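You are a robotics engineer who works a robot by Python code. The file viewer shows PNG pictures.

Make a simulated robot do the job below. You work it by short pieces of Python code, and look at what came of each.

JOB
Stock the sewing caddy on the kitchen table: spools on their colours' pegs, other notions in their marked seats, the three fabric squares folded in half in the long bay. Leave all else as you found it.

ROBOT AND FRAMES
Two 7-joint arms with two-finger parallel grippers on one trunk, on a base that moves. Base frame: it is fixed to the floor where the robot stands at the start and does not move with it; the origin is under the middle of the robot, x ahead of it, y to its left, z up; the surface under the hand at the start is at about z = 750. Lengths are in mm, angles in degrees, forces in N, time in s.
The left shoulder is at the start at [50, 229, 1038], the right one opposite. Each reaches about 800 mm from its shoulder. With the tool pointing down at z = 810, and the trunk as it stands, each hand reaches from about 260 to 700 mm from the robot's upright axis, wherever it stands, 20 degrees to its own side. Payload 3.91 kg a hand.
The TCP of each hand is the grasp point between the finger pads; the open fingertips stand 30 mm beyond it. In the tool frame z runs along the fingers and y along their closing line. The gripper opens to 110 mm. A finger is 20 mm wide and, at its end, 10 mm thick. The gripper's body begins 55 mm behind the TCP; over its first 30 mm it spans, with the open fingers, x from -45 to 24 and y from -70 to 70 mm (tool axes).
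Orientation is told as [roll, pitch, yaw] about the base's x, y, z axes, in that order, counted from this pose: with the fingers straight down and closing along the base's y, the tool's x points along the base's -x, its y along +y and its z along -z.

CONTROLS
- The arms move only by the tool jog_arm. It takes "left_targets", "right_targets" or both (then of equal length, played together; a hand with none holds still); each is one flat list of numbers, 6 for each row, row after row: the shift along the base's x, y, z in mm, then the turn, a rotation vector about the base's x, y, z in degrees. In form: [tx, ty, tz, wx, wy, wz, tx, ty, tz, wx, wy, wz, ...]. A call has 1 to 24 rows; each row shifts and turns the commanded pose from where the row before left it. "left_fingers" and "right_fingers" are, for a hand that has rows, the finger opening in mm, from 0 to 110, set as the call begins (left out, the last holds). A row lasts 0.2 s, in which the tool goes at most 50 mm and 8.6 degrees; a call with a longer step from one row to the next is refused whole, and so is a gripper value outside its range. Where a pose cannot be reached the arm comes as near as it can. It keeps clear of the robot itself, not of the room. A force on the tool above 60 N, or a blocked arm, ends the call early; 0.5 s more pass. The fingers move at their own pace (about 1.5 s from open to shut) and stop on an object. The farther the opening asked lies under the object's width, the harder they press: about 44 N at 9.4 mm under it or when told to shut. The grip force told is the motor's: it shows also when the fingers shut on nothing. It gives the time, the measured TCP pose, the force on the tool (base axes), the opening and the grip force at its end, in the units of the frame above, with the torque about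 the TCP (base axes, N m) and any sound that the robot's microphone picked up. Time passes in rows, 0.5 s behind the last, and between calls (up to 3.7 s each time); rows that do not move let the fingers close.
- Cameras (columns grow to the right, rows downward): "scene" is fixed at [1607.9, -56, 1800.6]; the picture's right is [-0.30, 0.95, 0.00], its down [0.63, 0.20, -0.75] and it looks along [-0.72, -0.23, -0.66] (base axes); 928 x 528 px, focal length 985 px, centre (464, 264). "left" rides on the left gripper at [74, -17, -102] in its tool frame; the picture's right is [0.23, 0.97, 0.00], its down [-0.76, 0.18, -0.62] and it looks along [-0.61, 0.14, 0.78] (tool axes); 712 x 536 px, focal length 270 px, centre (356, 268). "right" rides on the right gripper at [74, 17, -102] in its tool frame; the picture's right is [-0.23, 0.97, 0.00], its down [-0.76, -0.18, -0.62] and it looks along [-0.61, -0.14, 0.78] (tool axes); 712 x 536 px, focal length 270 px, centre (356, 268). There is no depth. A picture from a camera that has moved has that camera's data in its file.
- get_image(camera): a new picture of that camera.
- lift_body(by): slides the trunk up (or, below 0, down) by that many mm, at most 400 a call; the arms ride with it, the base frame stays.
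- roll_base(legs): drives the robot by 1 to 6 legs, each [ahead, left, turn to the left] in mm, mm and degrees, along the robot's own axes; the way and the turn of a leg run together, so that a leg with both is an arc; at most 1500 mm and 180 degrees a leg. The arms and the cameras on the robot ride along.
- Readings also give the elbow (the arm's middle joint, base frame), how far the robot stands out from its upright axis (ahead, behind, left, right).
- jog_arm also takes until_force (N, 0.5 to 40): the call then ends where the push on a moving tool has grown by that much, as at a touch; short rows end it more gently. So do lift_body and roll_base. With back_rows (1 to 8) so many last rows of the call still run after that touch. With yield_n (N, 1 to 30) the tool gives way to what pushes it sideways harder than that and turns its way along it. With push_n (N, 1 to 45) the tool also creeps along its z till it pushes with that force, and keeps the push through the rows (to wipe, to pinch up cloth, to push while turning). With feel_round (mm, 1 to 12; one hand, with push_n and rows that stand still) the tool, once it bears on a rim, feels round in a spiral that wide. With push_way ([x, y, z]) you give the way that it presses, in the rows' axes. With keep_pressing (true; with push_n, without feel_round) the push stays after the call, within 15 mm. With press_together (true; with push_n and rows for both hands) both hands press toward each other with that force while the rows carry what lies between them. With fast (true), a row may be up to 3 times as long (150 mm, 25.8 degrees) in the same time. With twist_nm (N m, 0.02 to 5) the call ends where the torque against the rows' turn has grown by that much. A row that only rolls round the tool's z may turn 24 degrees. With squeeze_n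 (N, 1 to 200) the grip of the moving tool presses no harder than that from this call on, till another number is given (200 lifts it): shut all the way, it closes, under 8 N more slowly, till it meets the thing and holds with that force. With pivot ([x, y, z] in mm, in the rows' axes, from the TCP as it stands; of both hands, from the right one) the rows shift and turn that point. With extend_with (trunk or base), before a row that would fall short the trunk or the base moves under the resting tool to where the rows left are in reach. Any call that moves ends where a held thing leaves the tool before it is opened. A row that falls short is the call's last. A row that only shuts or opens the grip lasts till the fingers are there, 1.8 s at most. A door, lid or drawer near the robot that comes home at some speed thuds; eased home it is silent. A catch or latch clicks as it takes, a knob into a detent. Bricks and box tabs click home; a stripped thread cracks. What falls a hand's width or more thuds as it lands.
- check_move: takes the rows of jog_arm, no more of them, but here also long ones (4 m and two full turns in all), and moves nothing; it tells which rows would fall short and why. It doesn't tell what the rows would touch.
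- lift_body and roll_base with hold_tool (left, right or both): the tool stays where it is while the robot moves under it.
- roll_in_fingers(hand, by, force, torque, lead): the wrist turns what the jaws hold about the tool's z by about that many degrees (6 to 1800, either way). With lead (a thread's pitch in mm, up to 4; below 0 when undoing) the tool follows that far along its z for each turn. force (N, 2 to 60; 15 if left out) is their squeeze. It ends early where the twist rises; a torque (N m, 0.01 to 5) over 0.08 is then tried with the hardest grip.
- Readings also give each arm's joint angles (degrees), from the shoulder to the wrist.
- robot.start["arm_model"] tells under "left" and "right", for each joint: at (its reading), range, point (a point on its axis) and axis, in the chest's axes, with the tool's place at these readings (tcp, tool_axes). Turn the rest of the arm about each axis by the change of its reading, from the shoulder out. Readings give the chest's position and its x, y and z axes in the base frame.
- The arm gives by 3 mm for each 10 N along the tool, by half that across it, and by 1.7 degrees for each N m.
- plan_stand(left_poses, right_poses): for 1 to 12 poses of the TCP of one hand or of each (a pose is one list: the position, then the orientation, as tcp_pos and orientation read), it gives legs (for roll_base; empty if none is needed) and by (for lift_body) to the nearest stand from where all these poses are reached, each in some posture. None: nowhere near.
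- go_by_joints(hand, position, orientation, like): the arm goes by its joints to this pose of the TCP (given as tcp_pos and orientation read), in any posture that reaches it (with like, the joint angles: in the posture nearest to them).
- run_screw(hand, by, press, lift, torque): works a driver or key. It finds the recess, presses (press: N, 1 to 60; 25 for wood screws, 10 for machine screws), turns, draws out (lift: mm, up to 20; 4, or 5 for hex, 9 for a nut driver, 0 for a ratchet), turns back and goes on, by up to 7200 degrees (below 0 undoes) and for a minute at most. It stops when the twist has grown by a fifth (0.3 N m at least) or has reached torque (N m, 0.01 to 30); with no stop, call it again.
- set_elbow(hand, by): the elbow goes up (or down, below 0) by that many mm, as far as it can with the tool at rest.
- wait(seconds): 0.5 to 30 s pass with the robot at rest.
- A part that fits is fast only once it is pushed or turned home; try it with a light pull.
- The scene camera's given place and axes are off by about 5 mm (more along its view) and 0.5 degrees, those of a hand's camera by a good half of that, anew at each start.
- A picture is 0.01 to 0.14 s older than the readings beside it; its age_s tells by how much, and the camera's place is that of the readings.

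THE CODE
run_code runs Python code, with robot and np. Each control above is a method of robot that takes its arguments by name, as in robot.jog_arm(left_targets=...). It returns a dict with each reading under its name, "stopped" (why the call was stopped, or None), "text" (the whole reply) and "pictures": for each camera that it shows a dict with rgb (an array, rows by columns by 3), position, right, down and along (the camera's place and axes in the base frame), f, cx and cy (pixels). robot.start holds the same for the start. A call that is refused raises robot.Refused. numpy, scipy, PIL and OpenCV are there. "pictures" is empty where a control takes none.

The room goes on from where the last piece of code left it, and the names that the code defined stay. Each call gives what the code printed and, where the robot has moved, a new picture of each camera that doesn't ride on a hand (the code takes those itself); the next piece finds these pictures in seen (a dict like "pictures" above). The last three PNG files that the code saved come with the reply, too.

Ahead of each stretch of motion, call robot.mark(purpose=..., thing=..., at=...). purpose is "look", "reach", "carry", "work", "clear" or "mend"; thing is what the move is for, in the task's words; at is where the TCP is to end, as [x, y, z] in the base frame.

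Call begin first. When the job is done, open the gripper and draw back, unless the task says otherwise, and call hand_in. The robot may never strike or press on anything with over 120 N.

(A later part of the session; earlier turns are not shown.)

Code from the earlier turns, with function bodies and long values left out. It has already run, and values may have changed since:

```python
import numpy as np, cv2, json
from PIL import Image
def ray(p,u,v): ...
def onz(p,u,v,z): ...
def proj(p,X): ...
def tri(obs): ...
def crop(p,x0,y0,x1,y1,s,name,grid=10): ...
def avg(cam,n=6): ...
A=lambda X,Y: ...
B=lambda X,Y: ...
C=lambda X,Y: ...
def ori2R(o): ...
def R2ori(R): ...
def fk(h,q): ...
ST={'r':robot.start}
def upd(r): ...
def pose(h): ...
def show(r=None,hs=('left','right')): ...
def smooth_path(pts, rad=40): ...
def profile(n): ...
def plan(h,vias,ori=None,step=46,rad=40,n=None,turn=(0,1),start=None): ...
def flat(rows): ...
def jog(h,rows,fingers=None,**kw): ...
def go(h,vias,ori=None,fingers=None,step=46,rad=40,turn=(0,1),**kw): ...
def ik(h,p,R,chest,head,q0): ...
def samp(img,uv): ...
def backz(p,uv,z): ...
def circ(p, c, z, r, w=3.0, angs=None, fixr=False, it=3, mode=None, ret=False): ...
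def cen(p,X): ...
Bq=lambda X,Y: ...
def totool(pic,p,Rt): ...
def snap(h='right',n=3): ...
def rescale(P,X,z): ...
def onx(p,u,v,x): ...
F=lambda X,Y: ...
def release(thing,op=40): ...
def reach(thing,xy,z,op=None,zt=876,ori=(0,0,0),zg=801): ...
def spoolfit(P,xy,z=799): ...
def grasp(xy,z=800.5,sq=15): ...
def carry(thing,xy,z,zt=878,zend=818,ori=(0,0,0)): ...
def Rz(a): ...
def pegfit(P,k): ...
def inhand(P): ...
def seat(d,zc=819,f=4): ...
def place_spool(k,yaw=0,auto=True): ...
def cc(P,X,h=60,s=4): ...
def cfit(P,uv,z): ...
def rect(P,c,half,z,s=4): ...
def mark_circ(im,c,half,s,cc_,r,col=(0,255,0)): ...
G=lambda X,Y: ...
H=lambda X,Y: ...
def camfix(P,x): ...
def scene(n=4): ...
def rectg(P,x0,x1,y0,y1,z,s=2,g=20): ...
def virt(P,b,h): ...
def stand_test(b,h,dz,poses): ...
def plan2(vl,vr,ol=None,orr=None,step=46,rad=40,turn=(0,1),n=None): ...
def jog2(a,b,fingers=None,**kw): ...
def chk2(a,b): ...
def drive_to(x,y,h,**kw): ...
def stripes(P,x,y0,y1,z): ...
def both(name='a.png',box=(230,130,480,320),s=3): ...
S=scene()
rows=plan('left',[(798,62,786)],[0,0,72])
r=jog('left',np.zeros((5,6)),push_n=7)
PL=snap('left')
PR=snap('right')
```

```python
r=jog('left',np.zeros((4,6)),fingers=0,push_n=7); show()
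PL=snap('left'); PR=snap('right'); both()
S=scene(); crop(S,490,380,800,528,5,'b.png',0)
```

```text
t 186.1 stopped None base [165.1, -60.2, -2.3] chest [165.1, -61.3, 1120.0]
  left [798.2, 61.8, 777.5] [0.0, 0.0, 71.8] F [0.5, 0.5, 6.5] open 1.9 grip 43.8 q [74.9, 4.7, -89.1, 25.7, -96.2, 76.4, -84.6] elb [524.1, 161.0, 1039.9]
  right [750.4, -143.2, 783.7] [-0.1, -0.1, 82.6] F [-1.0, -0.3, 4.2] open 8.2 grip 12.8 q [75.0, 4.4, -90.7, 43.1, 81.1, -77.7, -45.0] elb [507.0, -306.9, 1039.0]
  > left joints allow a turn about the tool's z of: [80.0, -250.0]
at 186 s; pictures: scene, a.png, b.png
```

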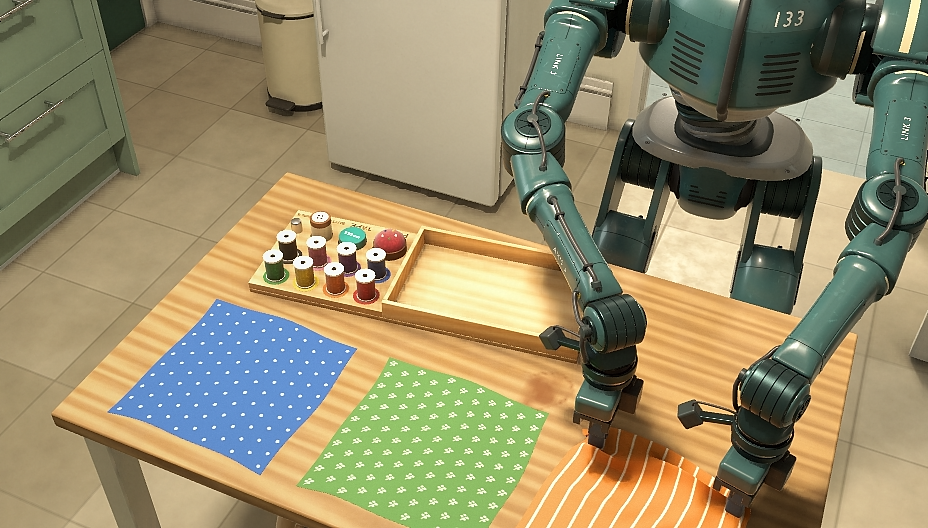

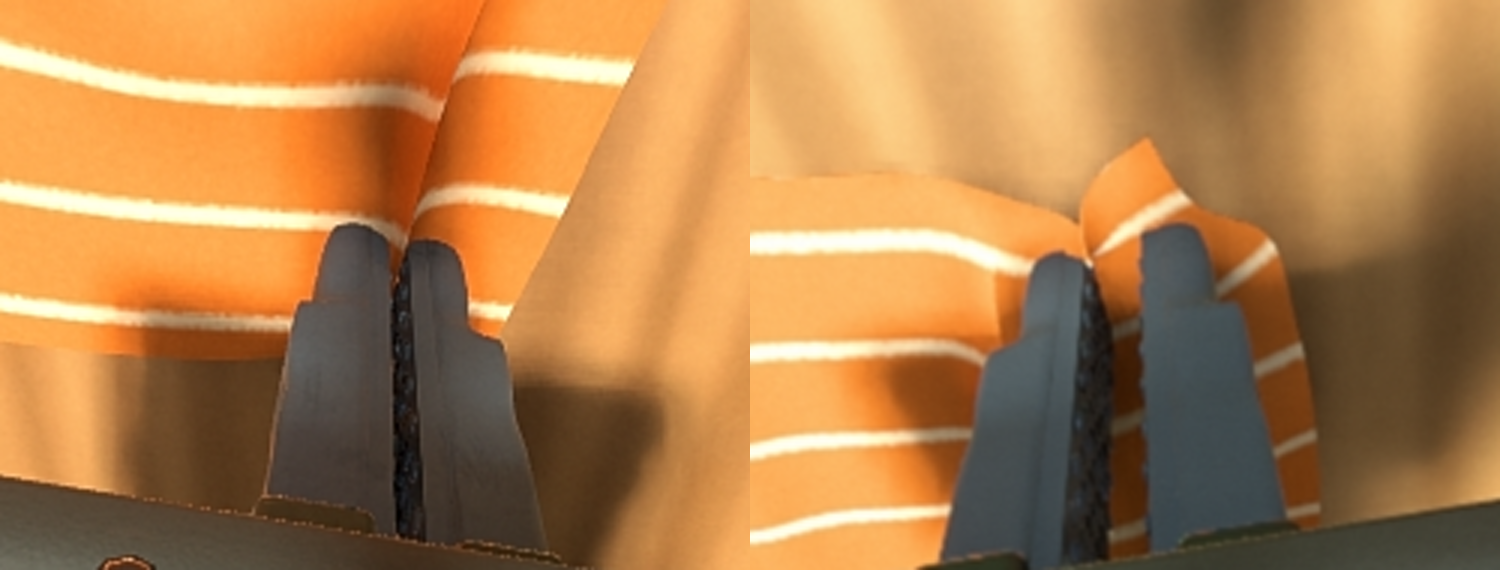

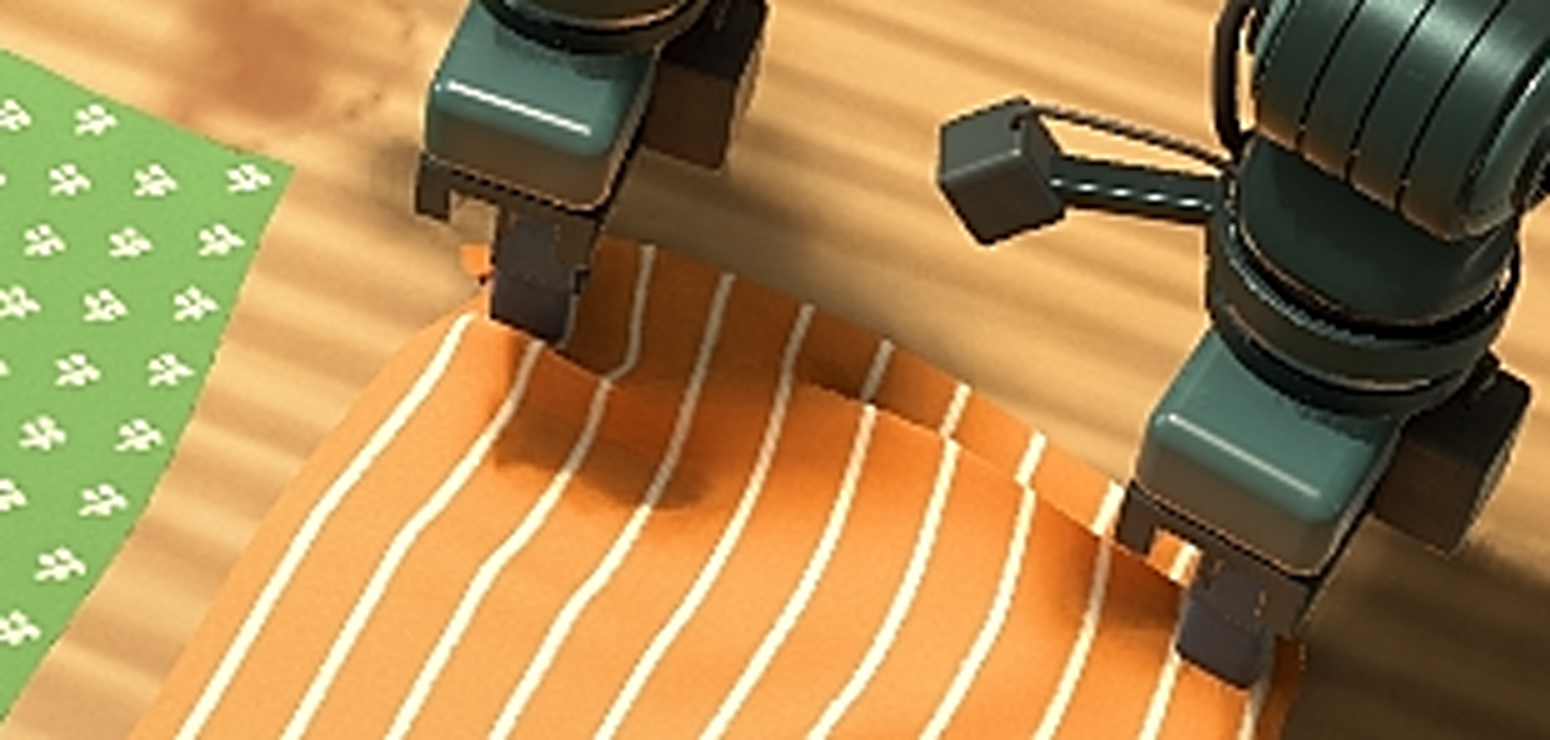

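```python
robot.mark(purpose='work',thing='orange fabric square: pinch up its near corners',at=[750,-143,784])
r=jog('right',np.zeros((1,6)),fingers=0,squeeze_n=200); show()
PL=snap('left'); PR=snap('right'); both()
```

```text
t 186.4 stopped None base [165.1, -60.2, -2.3] chest [165.1, -61.3, 1120.0]
  left [798.2, 61.8, 777.5] [0.0, 0.0, 71.8] F [0.5, 0.4, 6.6] open 1.9 grip 44.1 q [74.9, 4.7, -89.1, 25.7, -96.2, 76.4, -84.6] elb [524.1, 161.0, 1039.9]
  right [750.4, -143.2, 783.7] [-0.1, -0.1, 82.6] F [-0.9, -0.3, 4.3] open 8.2 grip 13.0 q [75.0, 4.4, -90.7, 43.1, 81.1, -77.7, -45.0] elb [507.0, -306.9, 1039.0]
  > right joints allow a turn about the tool's z of: [220.0, -120.0]
at 186 s; pictures: scene, a.png
```

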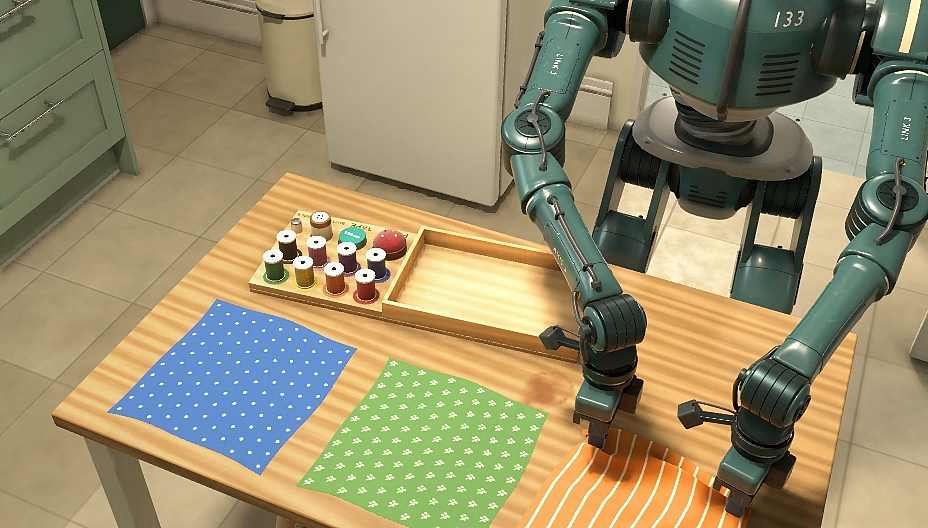

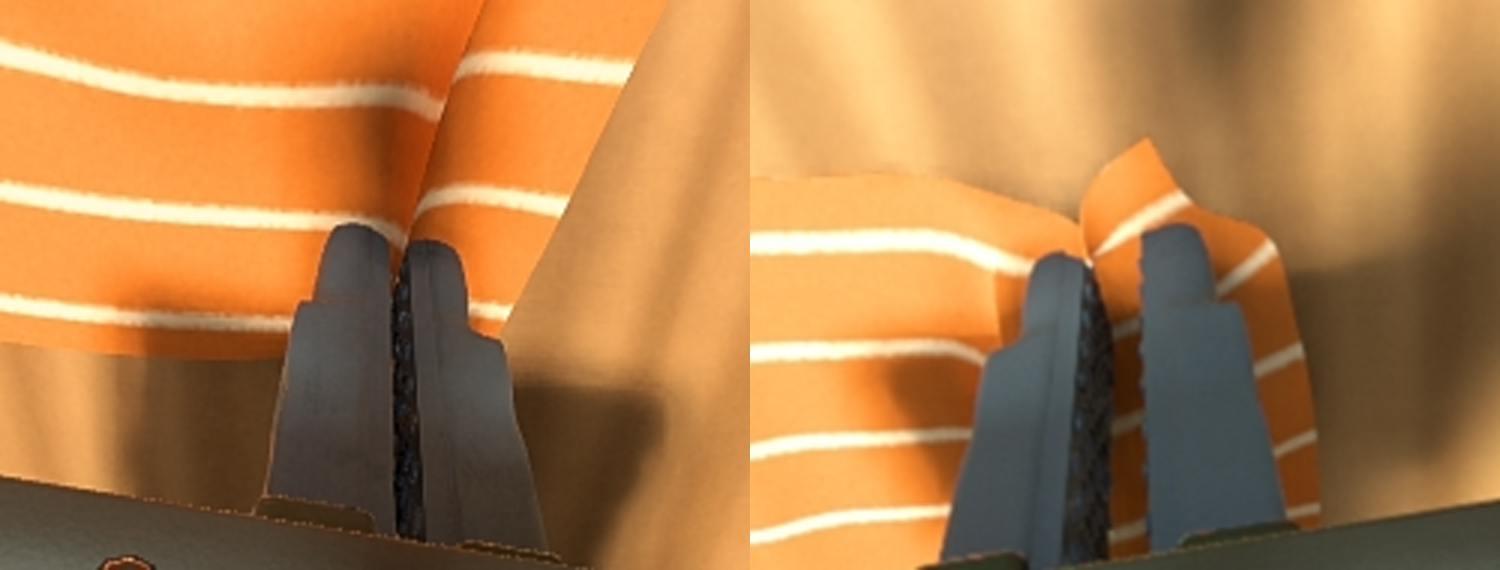

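```python
r=jog('right',np.zeros((4,6)),fingers=0,squeeze_n=40); show()
PL=snap('left'); PR=snap('right'); both()
```

```text
t 187.3 stopped None base [165.1, -60.2, -2.3] chest [165.1, -61.3, 1120.0]
  left [798.2, 61.8, 777.5] [0.0, 0.0, 71.8] F [0.6, 0.4, 6.7] open 1.9 grip 43.8 q [74.9, 4.8, -89.1, 25.7, -96.2, 76.4, -84.6] elb [524.1, 161.0, 1039.9]
  right [750.4, -143.2, 783.7] [-0.1, -0.1, 82.6] F [-0.9, -0.3, 4.3] open 8.2 grip 12.7 q [75.0, 4.4, -90.7, 43.1, 81.1, -77.7, -45.0] elb [507.0, -306.9, 1039.0]
  > right joints allow a turn about the tool's z of: [220.0, -120.0]
at 187 s; pictures: scene, a.png
```

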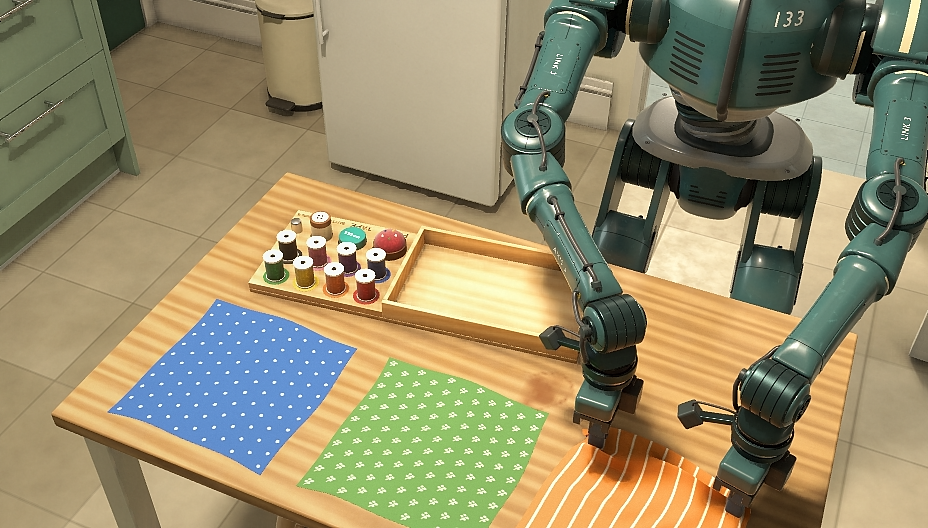

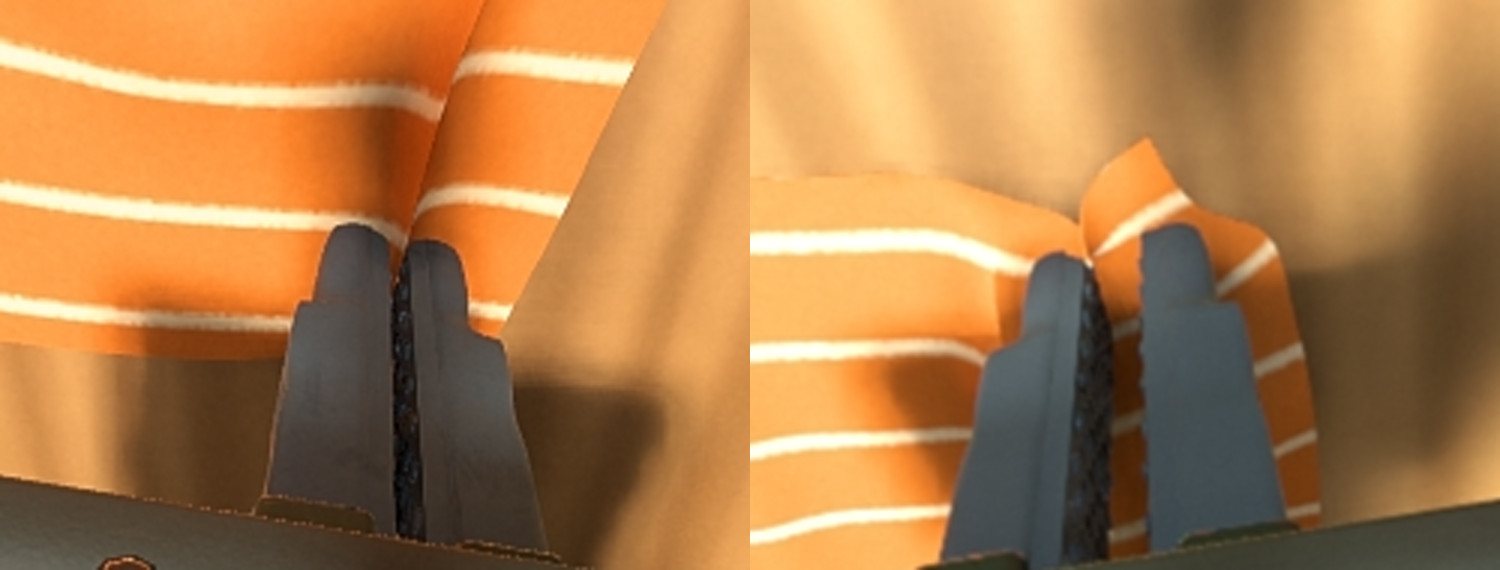

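```python
r=jog('right',[[0,0,0.8,0,0,0],[0,0,0,0,0,0],[0,0,0,0,0,0],[0,0,0,0,0,0]],fingers=0,squeeze_n=200); show(hs=['right'])
PL=snap('left'); PR=snap('right'); both()
```

```text
t 188.2 stopped None base [165.1, -60.2, -2.3] chest [165.2, -61.3, 1120.0]
  right [750.5, -143.2, 783.7] [-0.1, -0.1, 82.6] F [-0.7, -0.4, 2.4] open 8.2 grip 12.9 q [75.0, 4.4, -90.7, 43.1, 81.1, -77.8, -45.0] elb [507.0, -306.9, 1039.0]
  > right joints allow a turn about the tool's z of: [220.0, -120.0]
at 188 s; pictures: scene, a.png
```

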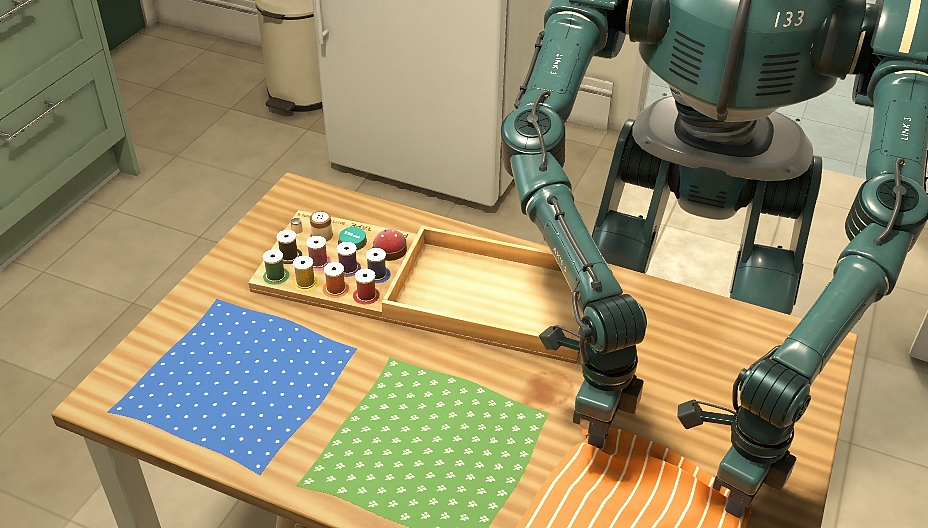

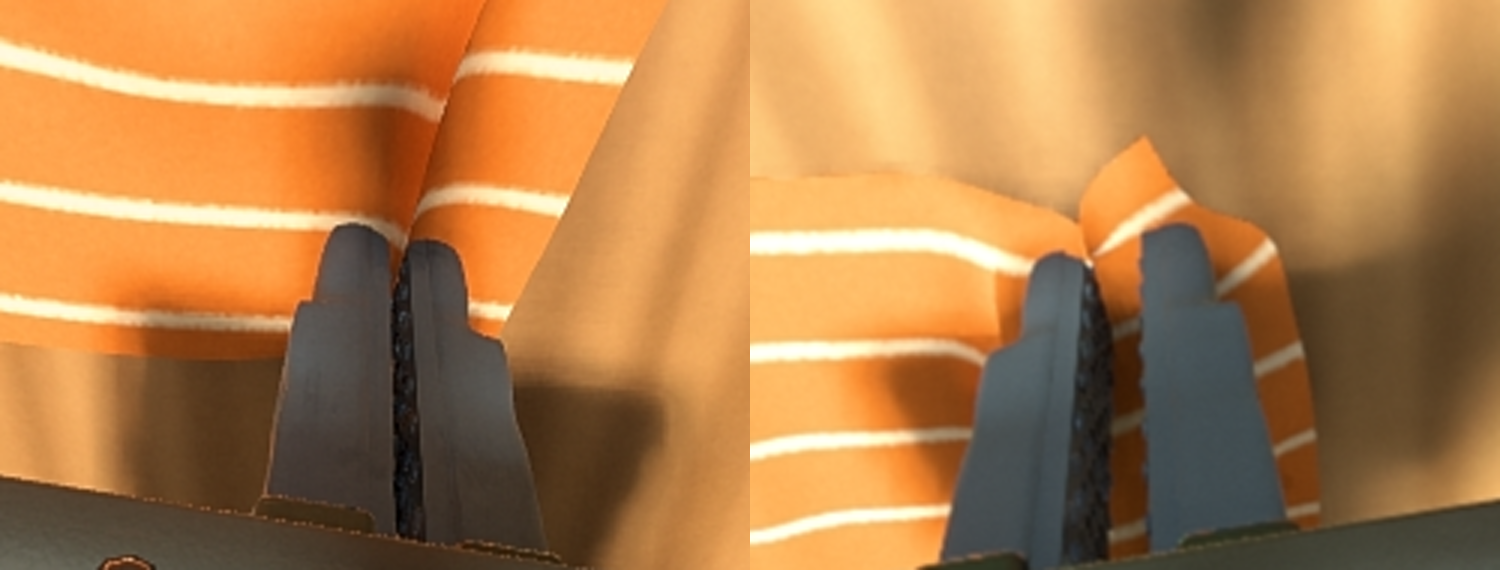

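```python
robot.mark(purpose='carry',thing='orange fabric square to the long bay',at=[735,-143,850])
a,b=plan2([(775,62,844)],[(738,-143,850)],[0,0,77],[0,0,82.5],step=22)
r=jog2(a,b); show()
PL=snap('left'); PR=snap('right'); Image.fromarray(np.hstack([PL['rgb'],PR['rgb']])).save('a.png')
S=scene(); crop(S,490,340,800,528,5,'b.png',0)
```

```text
t 189.9 stopped None base [165.1, -60.2, -2.3] chest [166.0, -61.2, 1120.0]
  left [774.4, 62.4, 839.9] [0.0, 0.0, 77.1] F [0.4, 0.5, 0.1] open 1.7 grip 44.0 q [80.3, 16.9, -88.9, 51.6, -96.3, 82.9, -65.8] elb [524.9, 226.0, 1068.9]
  right [737.7, -143.2, 848.0] [0.1, -0.1, 82.7] F [-0.4, -0.4, -0.2] open 1.7 grip 44.0 q [80.1, 10.1, -87.9, 56.2, 81.8, -84.8, -38.5] elb [509.9, -338.0, 1067.1]
  > left joints allow a turn about the tool's z of: [100.0, -240.0]
  > right joints allow a turn about the tool's z of: [210.0, -130.0]
at 190 s; pictures: scene, a.png, b.png
```

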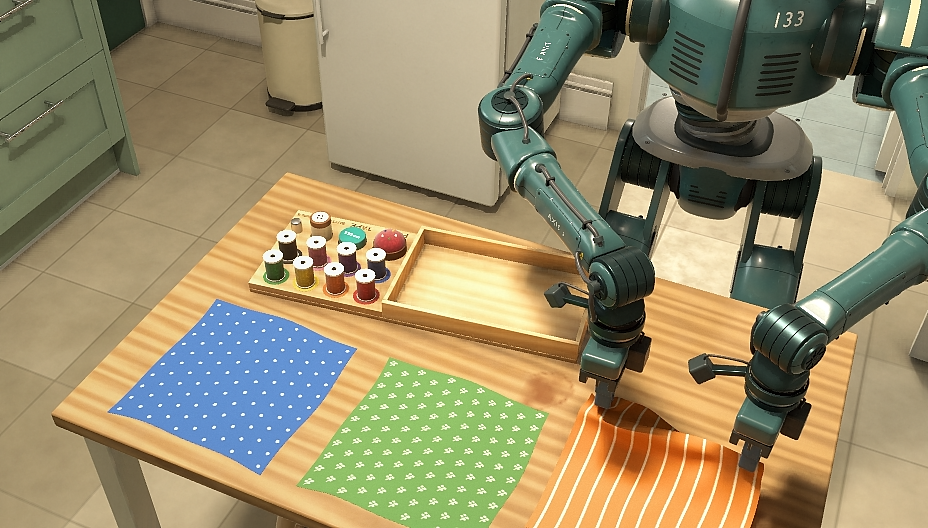

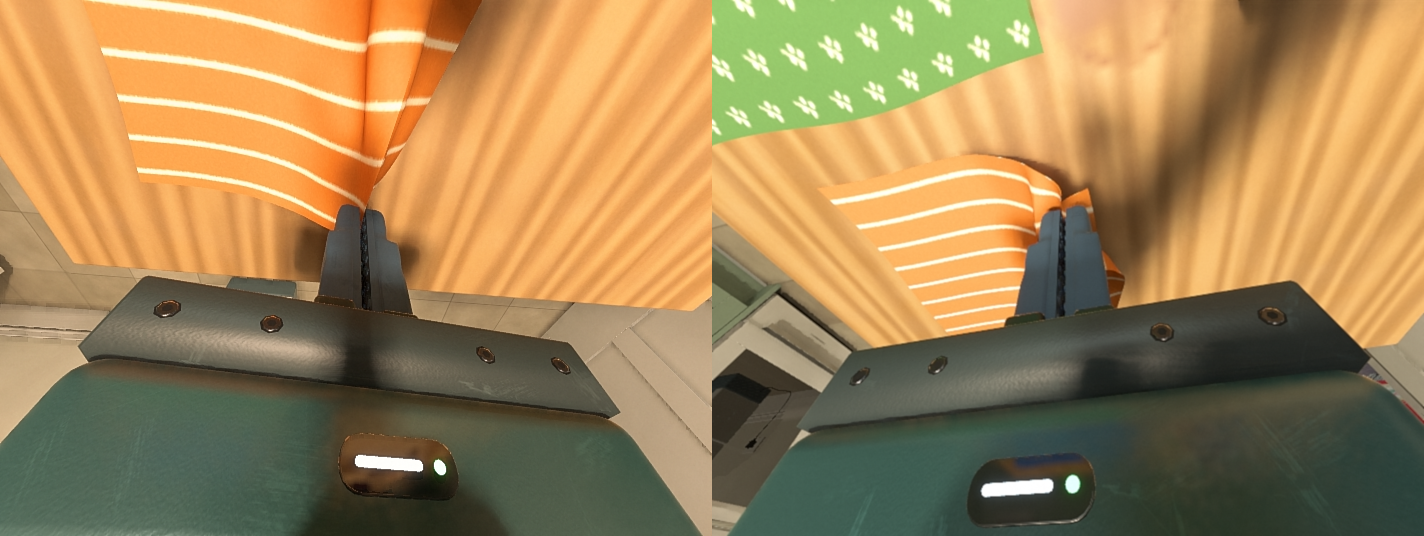

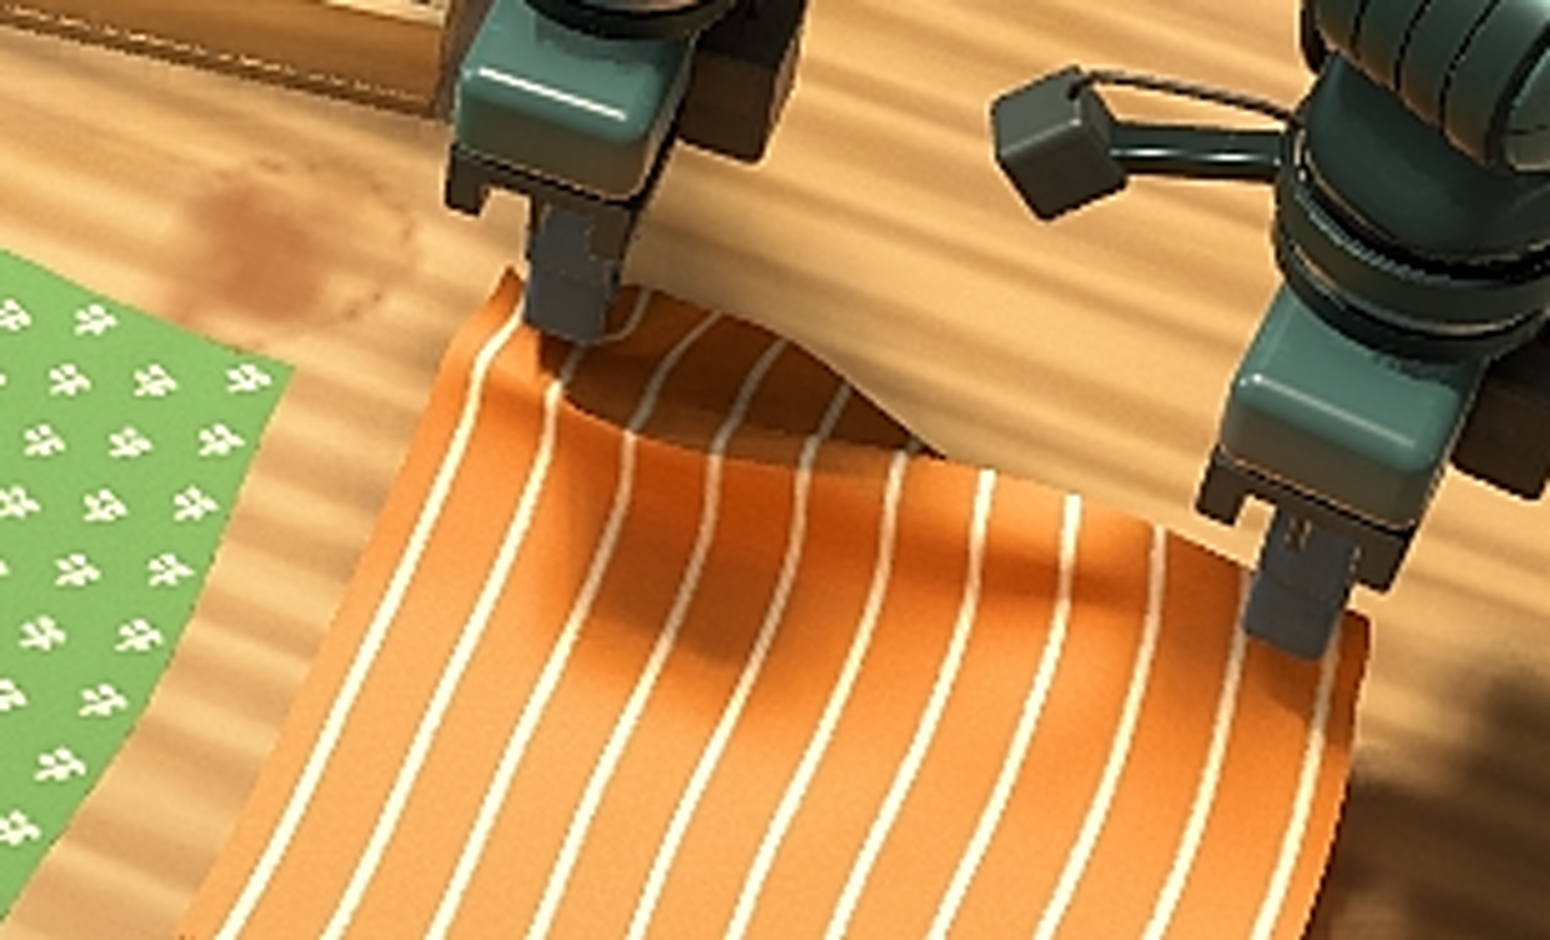

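```python
robot.mark(purpose='carry',thing='orange fabric square to the long bay',at=[475,-449,1075])
a,b=plan2([(715,55,1045),(510,40,1066)],[(700,-153,1055),(510,-169,1075)],[0,0,90],[0,0,90],step=30,rad=90); print(len(a),chk2(a,b))
r=jog2(a,b); show()
PL=snap('left'); PR=snap('right'); Image.fromarray(np.hstack([PL['rgb'],PR['rgb']])).save('a.png')
```

```text
16 every row is in reach
t 193.6 stopped None base [165.1, -60.2, -2.3] chest [166.1, -61.2, 1119.8]
  left [509.4, 39.8, 1065.9] [0.0, -0.1, 89.9] F [0.0, 0.3, 0.0] open 1.7 grip 43.9 q [104.6, 37.7, -78.3, 119.9, -69.4, 101.7, -2.5] elb [479.1, 330.9, 1188.1]
  right [510.4, -169.4, 1073.9] [-0.1, 0.2, 89.7] F [-0.7, -0.2, -0.2] open 1.7 grip 44.0 q [107.0, 34.0, -80.2, 116.1, 111.4, -100.8, -6.5] elb [457.0, -457.9, 1201.1]
  > left joints allow a turn about the tool's z of: [170.0, -210.0]
  > right joints allow a turn about the tool's z of: [220.0, -170.0]
at 195 s; pictures: scene, a.png
```

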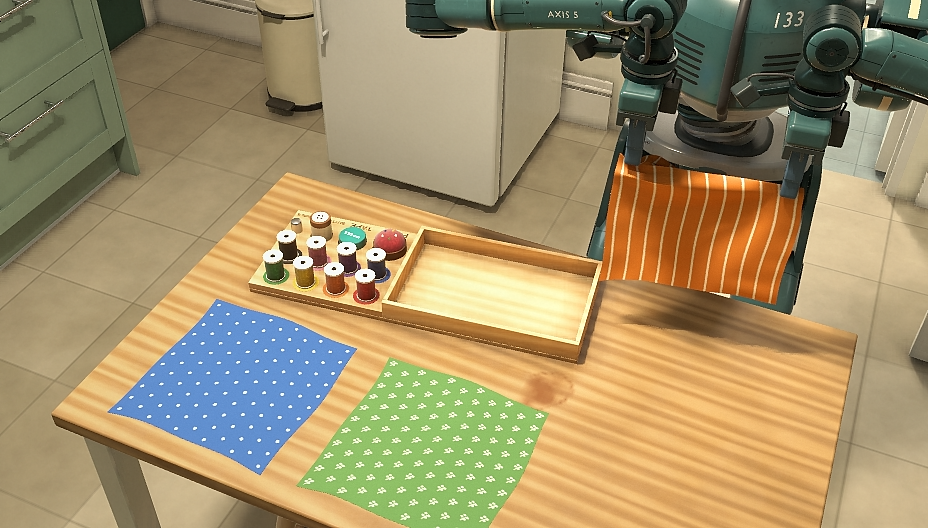

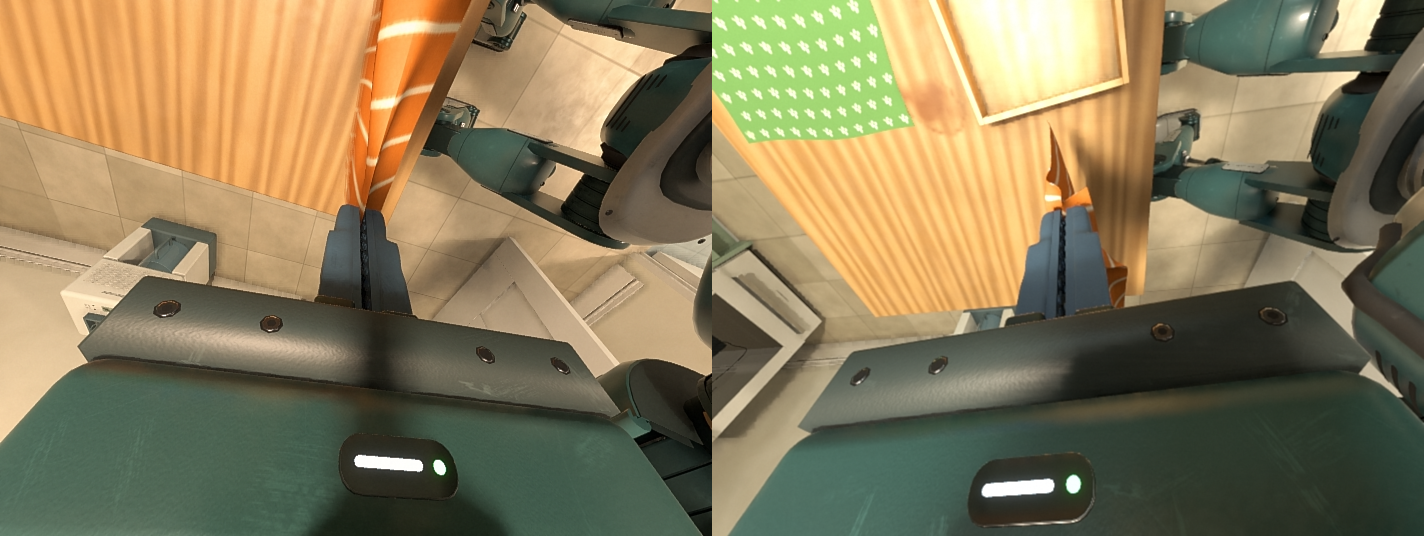

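```python
S=scene(); crop(S,580,130,830,330,6,'a.png')
def rectv(P,x,y0,y1,z0,z1,s=3,g=20):
    zs=z1-(np.arange(int((z1-z0)*s))+0.5)/s; ys=y0+(np.arange(int((y1-y0)*s))+0.5)/s
    X=np.stack([np.full((len(zs),len(ys)),float(x)),ys[None]+0*zs[:,None],zs[:,None]+0*ys[None]],-1)
    uv=proj(P,X).astype(np.float32)-0.5; im=cv2.remap(P['rgb'],uv[...,0],uv[...,1],cv2.INTER_CUBIC).copy()
    for z in range(int(np.ceil(z0/g))*g,int(z1),g):
        Y=int((z1-z)*s); cv2.line(im,(0,Y),(8,Y),(0,255,255),1); cv2.putText(im,str(z),(10,Y+4),0,0.4,(0,255,255),1)
    for y in range(int(np.ceil(y0/g))*g,int(y1),g):
        Xp=int((y-y0)*s); cv2.line(im,(Xp,0),(Xp,8),(0,255,255),1); cv2.putText(im,str(y),(Xp-14,20),0,0.4,(0,255,255),1)
    return im
Image.fromarray(rectv(S,512,-240,110,770,1100)).save('b.png')
print('bottom right corner',tri([(S,602.5,279),(PR,1051-712,124)]))
```

```text
bottom right corner (array([ 524.94, -186.29,  842.66]), [np.float64(1.1870697136188058), np.float64(1.1870697136188355)])
at 195 s; pictures: a.png, b.png
```

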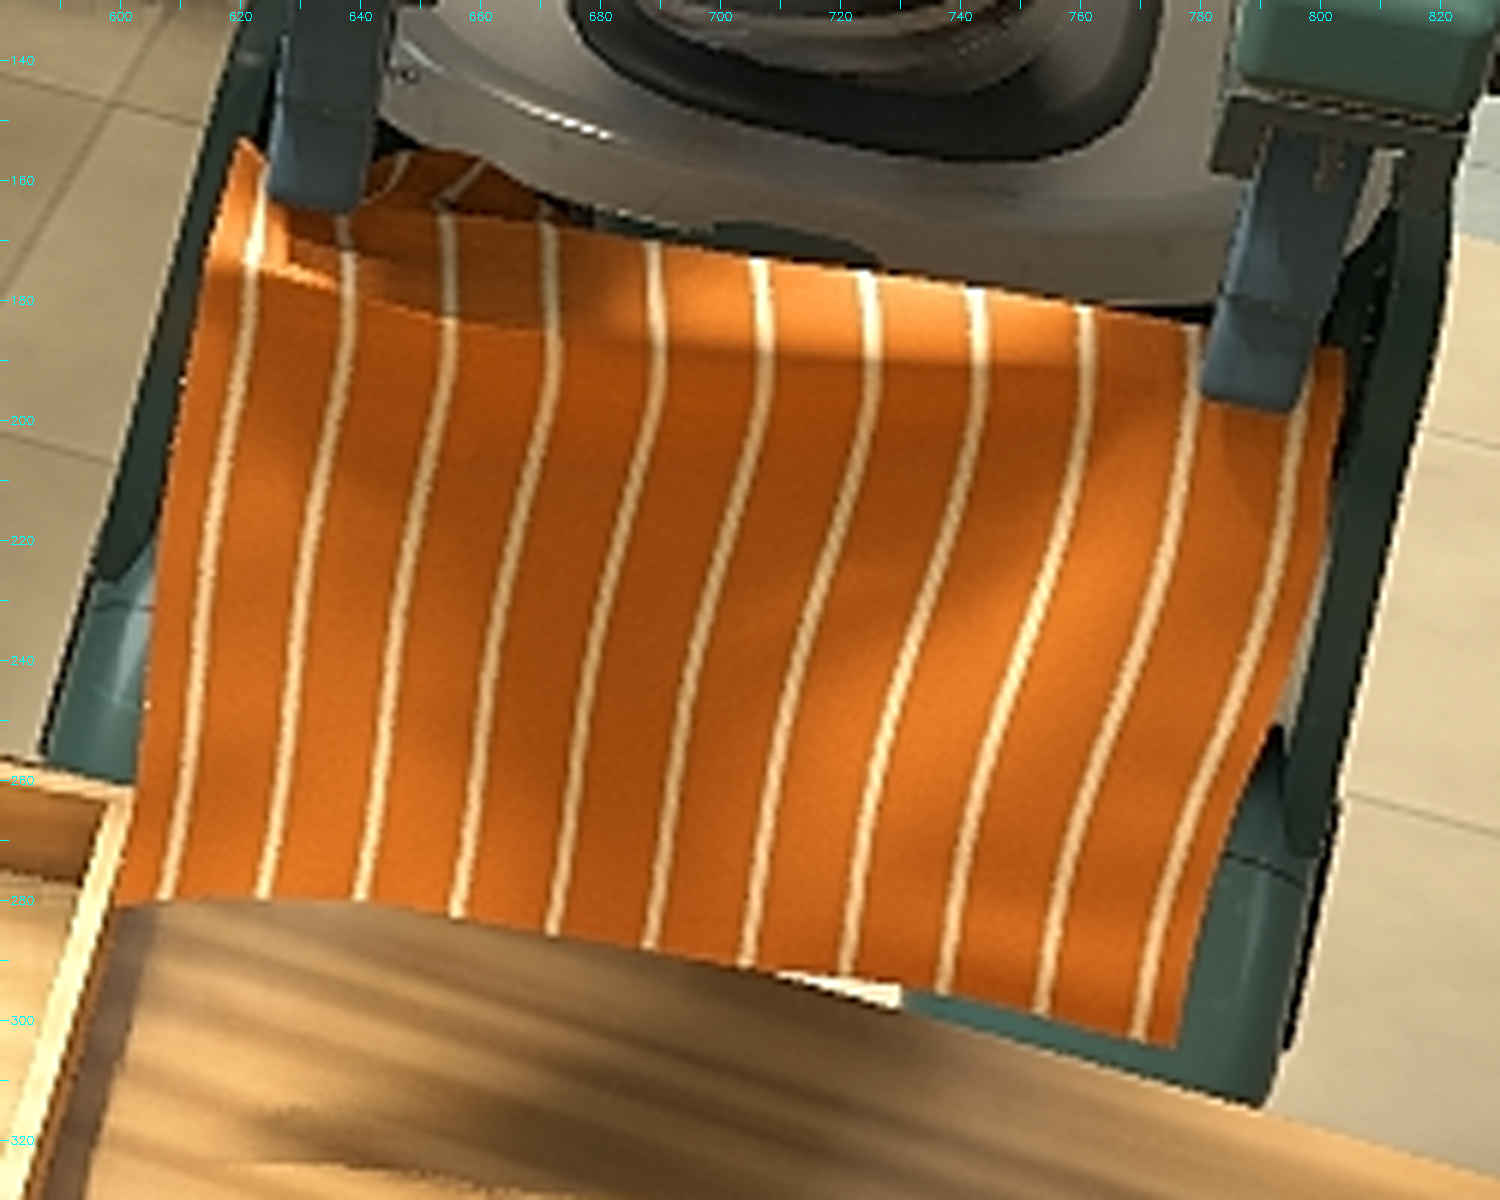

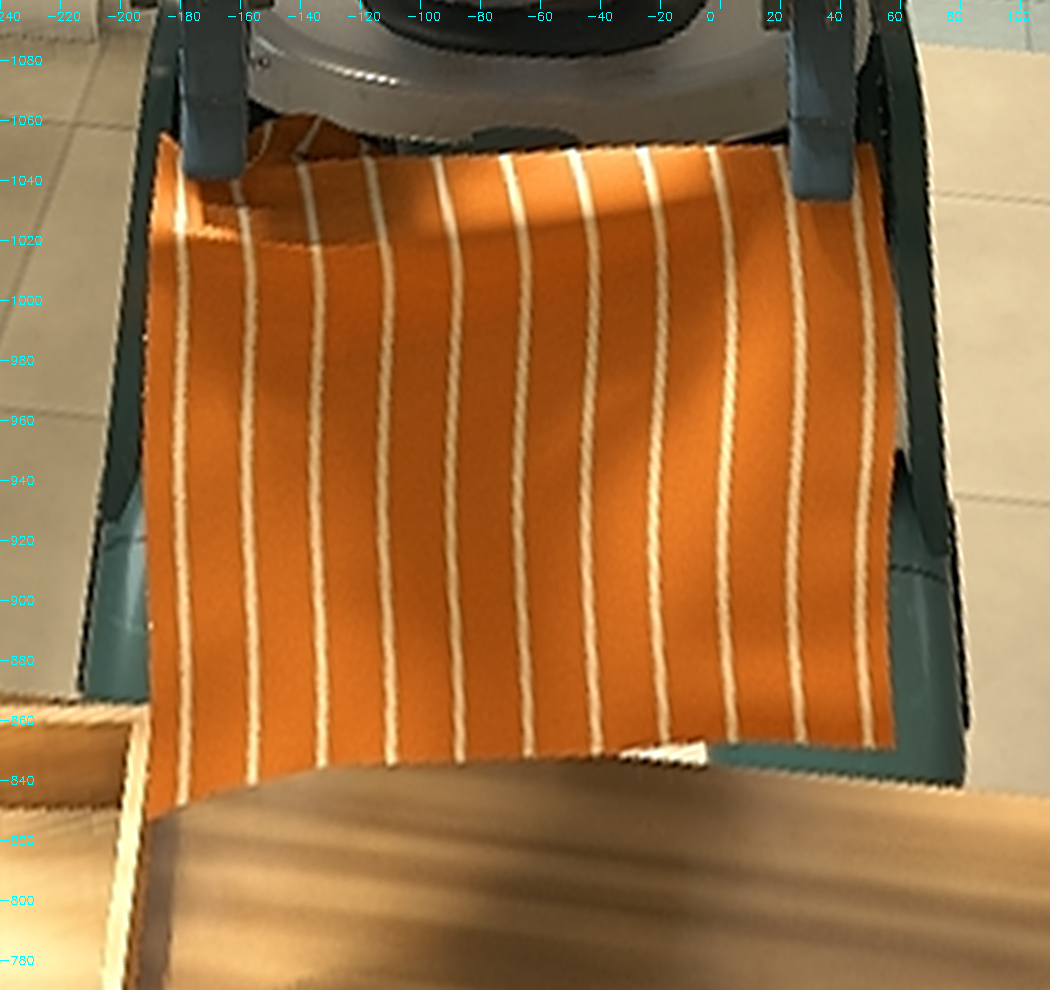

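```python
r=drive_to(140,-337,-2.3); show()
PL=snap('left'); PR=snap('right'); Image.fromarray(np.hstack([PL['rgb'],PR['rgb']])).save('a.png')
S=scene(); Image.fromarray(rectv(S,PR['tcp'][0]+2,-520,-170,740,1100)).save('b.png')
```

```text
legs [[-13.971299144360055, -277.5843165602459, 0.0]]
t 198.2 stopped None base [141.3, -337.3, -2.3] chest [141.9, -338.1, 1119.7]
  left [485.9, -237.7, 1065.4] [0.0, -0.1, 89.8] F [0.0, 0.9, 0.1] open 1.7 grip 43.9 q [104.5, 37.8, -78.3, 119.9, -69.4, 101.7, -2.6] elb [455.0, 53.0, 1188.1]
  right [485.7, -446.8, 1073.9] [-0.1, 0.2, 89.6] F [-0.5, -0.3, -0.5] open 1.7 grip 43.7 q [107.0, 34.0, -80.2, 116.1, 111.4, -100.8, -6.5] elb [432.0, -735.9, 1201.0]
at 198 s; pictures: scene, a.png, b.png
```

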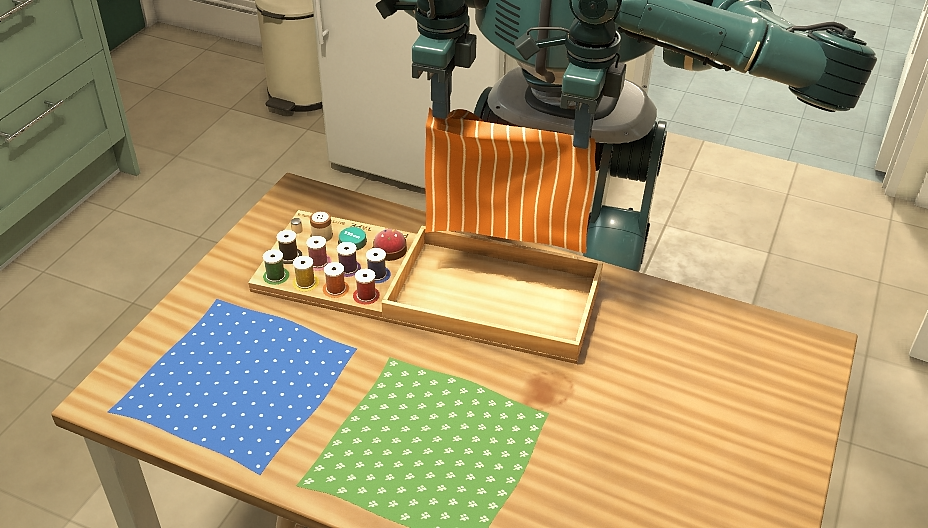

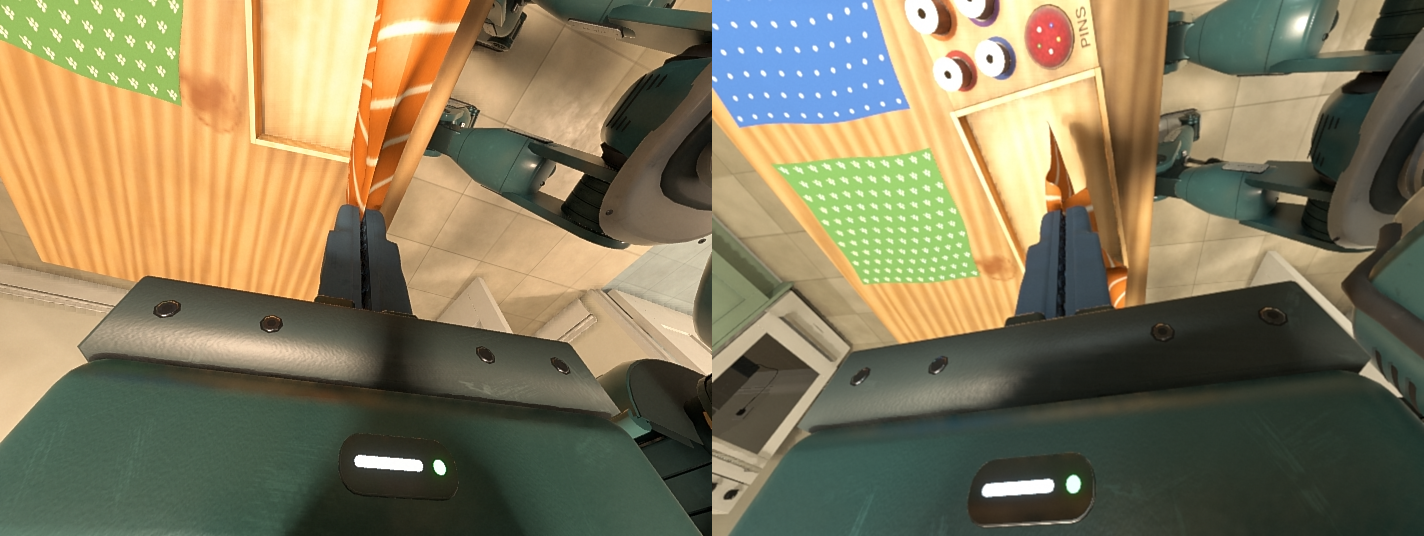

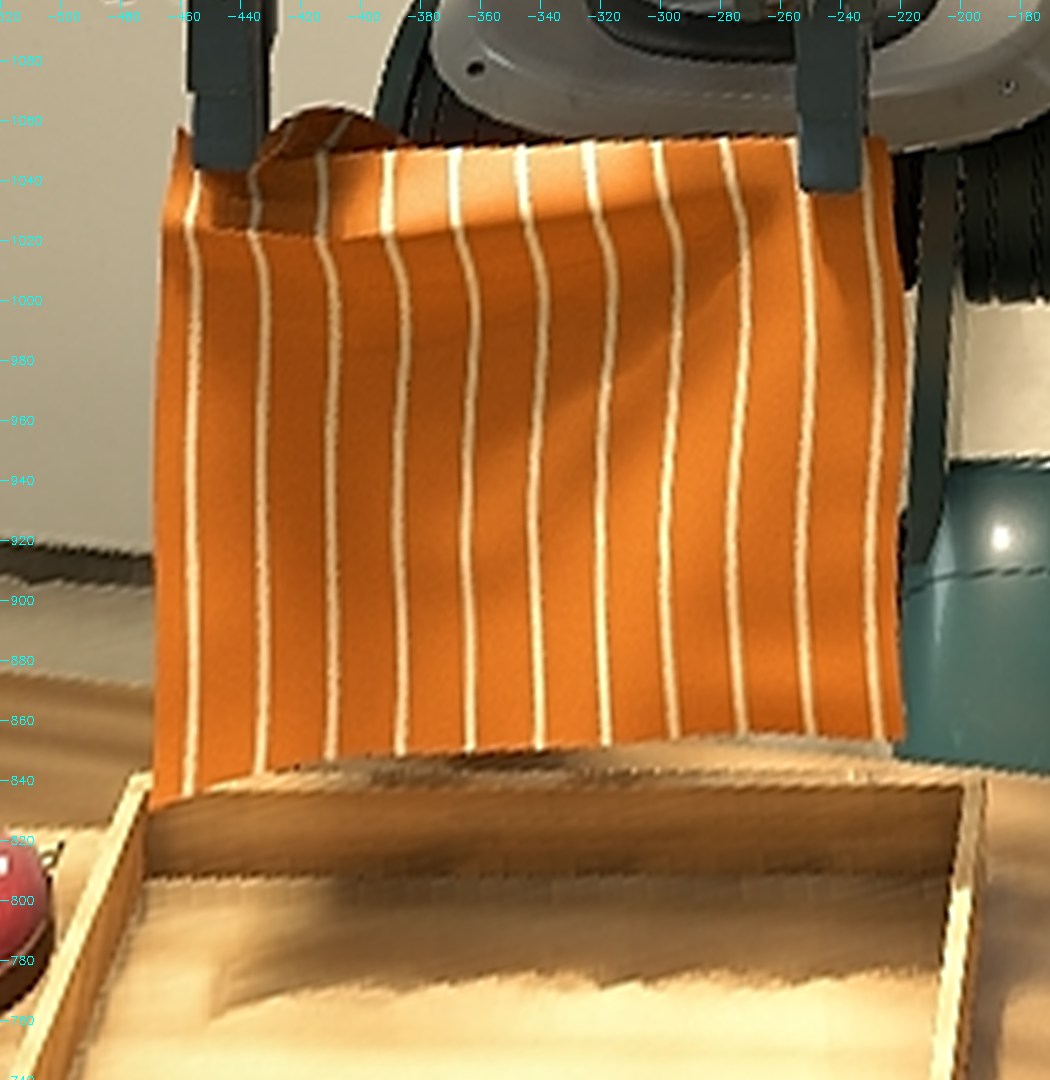

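```python
robot.mark(purpose='work',thing='orange fabric square: lay its lower half in the long bay',at=[588,-446,872])
a,b=plan2([(458,-238,995),(588,-237,860)],[(456,-447,1007),(588,-446,872)],[0,0,90],[0,0,90],step=18,rad=15); print(len(a),chk2(a,b))
r=jog2(a,b); show()
def look3(box=(370,170,630,370)):
    global PL,PR,S
    PL=snap('left'); PR=snap('right'); Image.fromarray(np.hstack([PL['rgb'][:380],PR['rgb'][:380]])).save('a.png')
    S=scene(); crop(S,*box,5,'b.png',0)
look3()
```

```text
17 every row is in reach
t 202.0 stopped None base [141.3, -337.6, -2.3] chest [141.8, -338.6, 1119.2]
  left [587.5, -237.7, 860.0] [-0.1, 0.1, 90.1] F [-0.2, 0.6, -0.1] open 1.7 grip 44.1 q [83.5, 34.6, -94.4, 102.6, -97.1, 83.1, -19.0] elb [470.9, 37.0, 1088.0]
  right [587.5, -446.1, 872.1] [0.1, 0.1, 90.1] F [-0.7, -0.6, -0.1] open 1.7 grip 43.9 q [86.1, 29.2, -95.4, 98.7, 85.6, -83.5, -22.3] elb [457.0, -714.0, 1099.1]
  > left joints allow a turn about the tool's z of: [150.0, -190.0]
  > right joints allow a turn about the tool's z of: [190.0, -150.0]
at 202 s; pictures: scene, a.png, b.png
```

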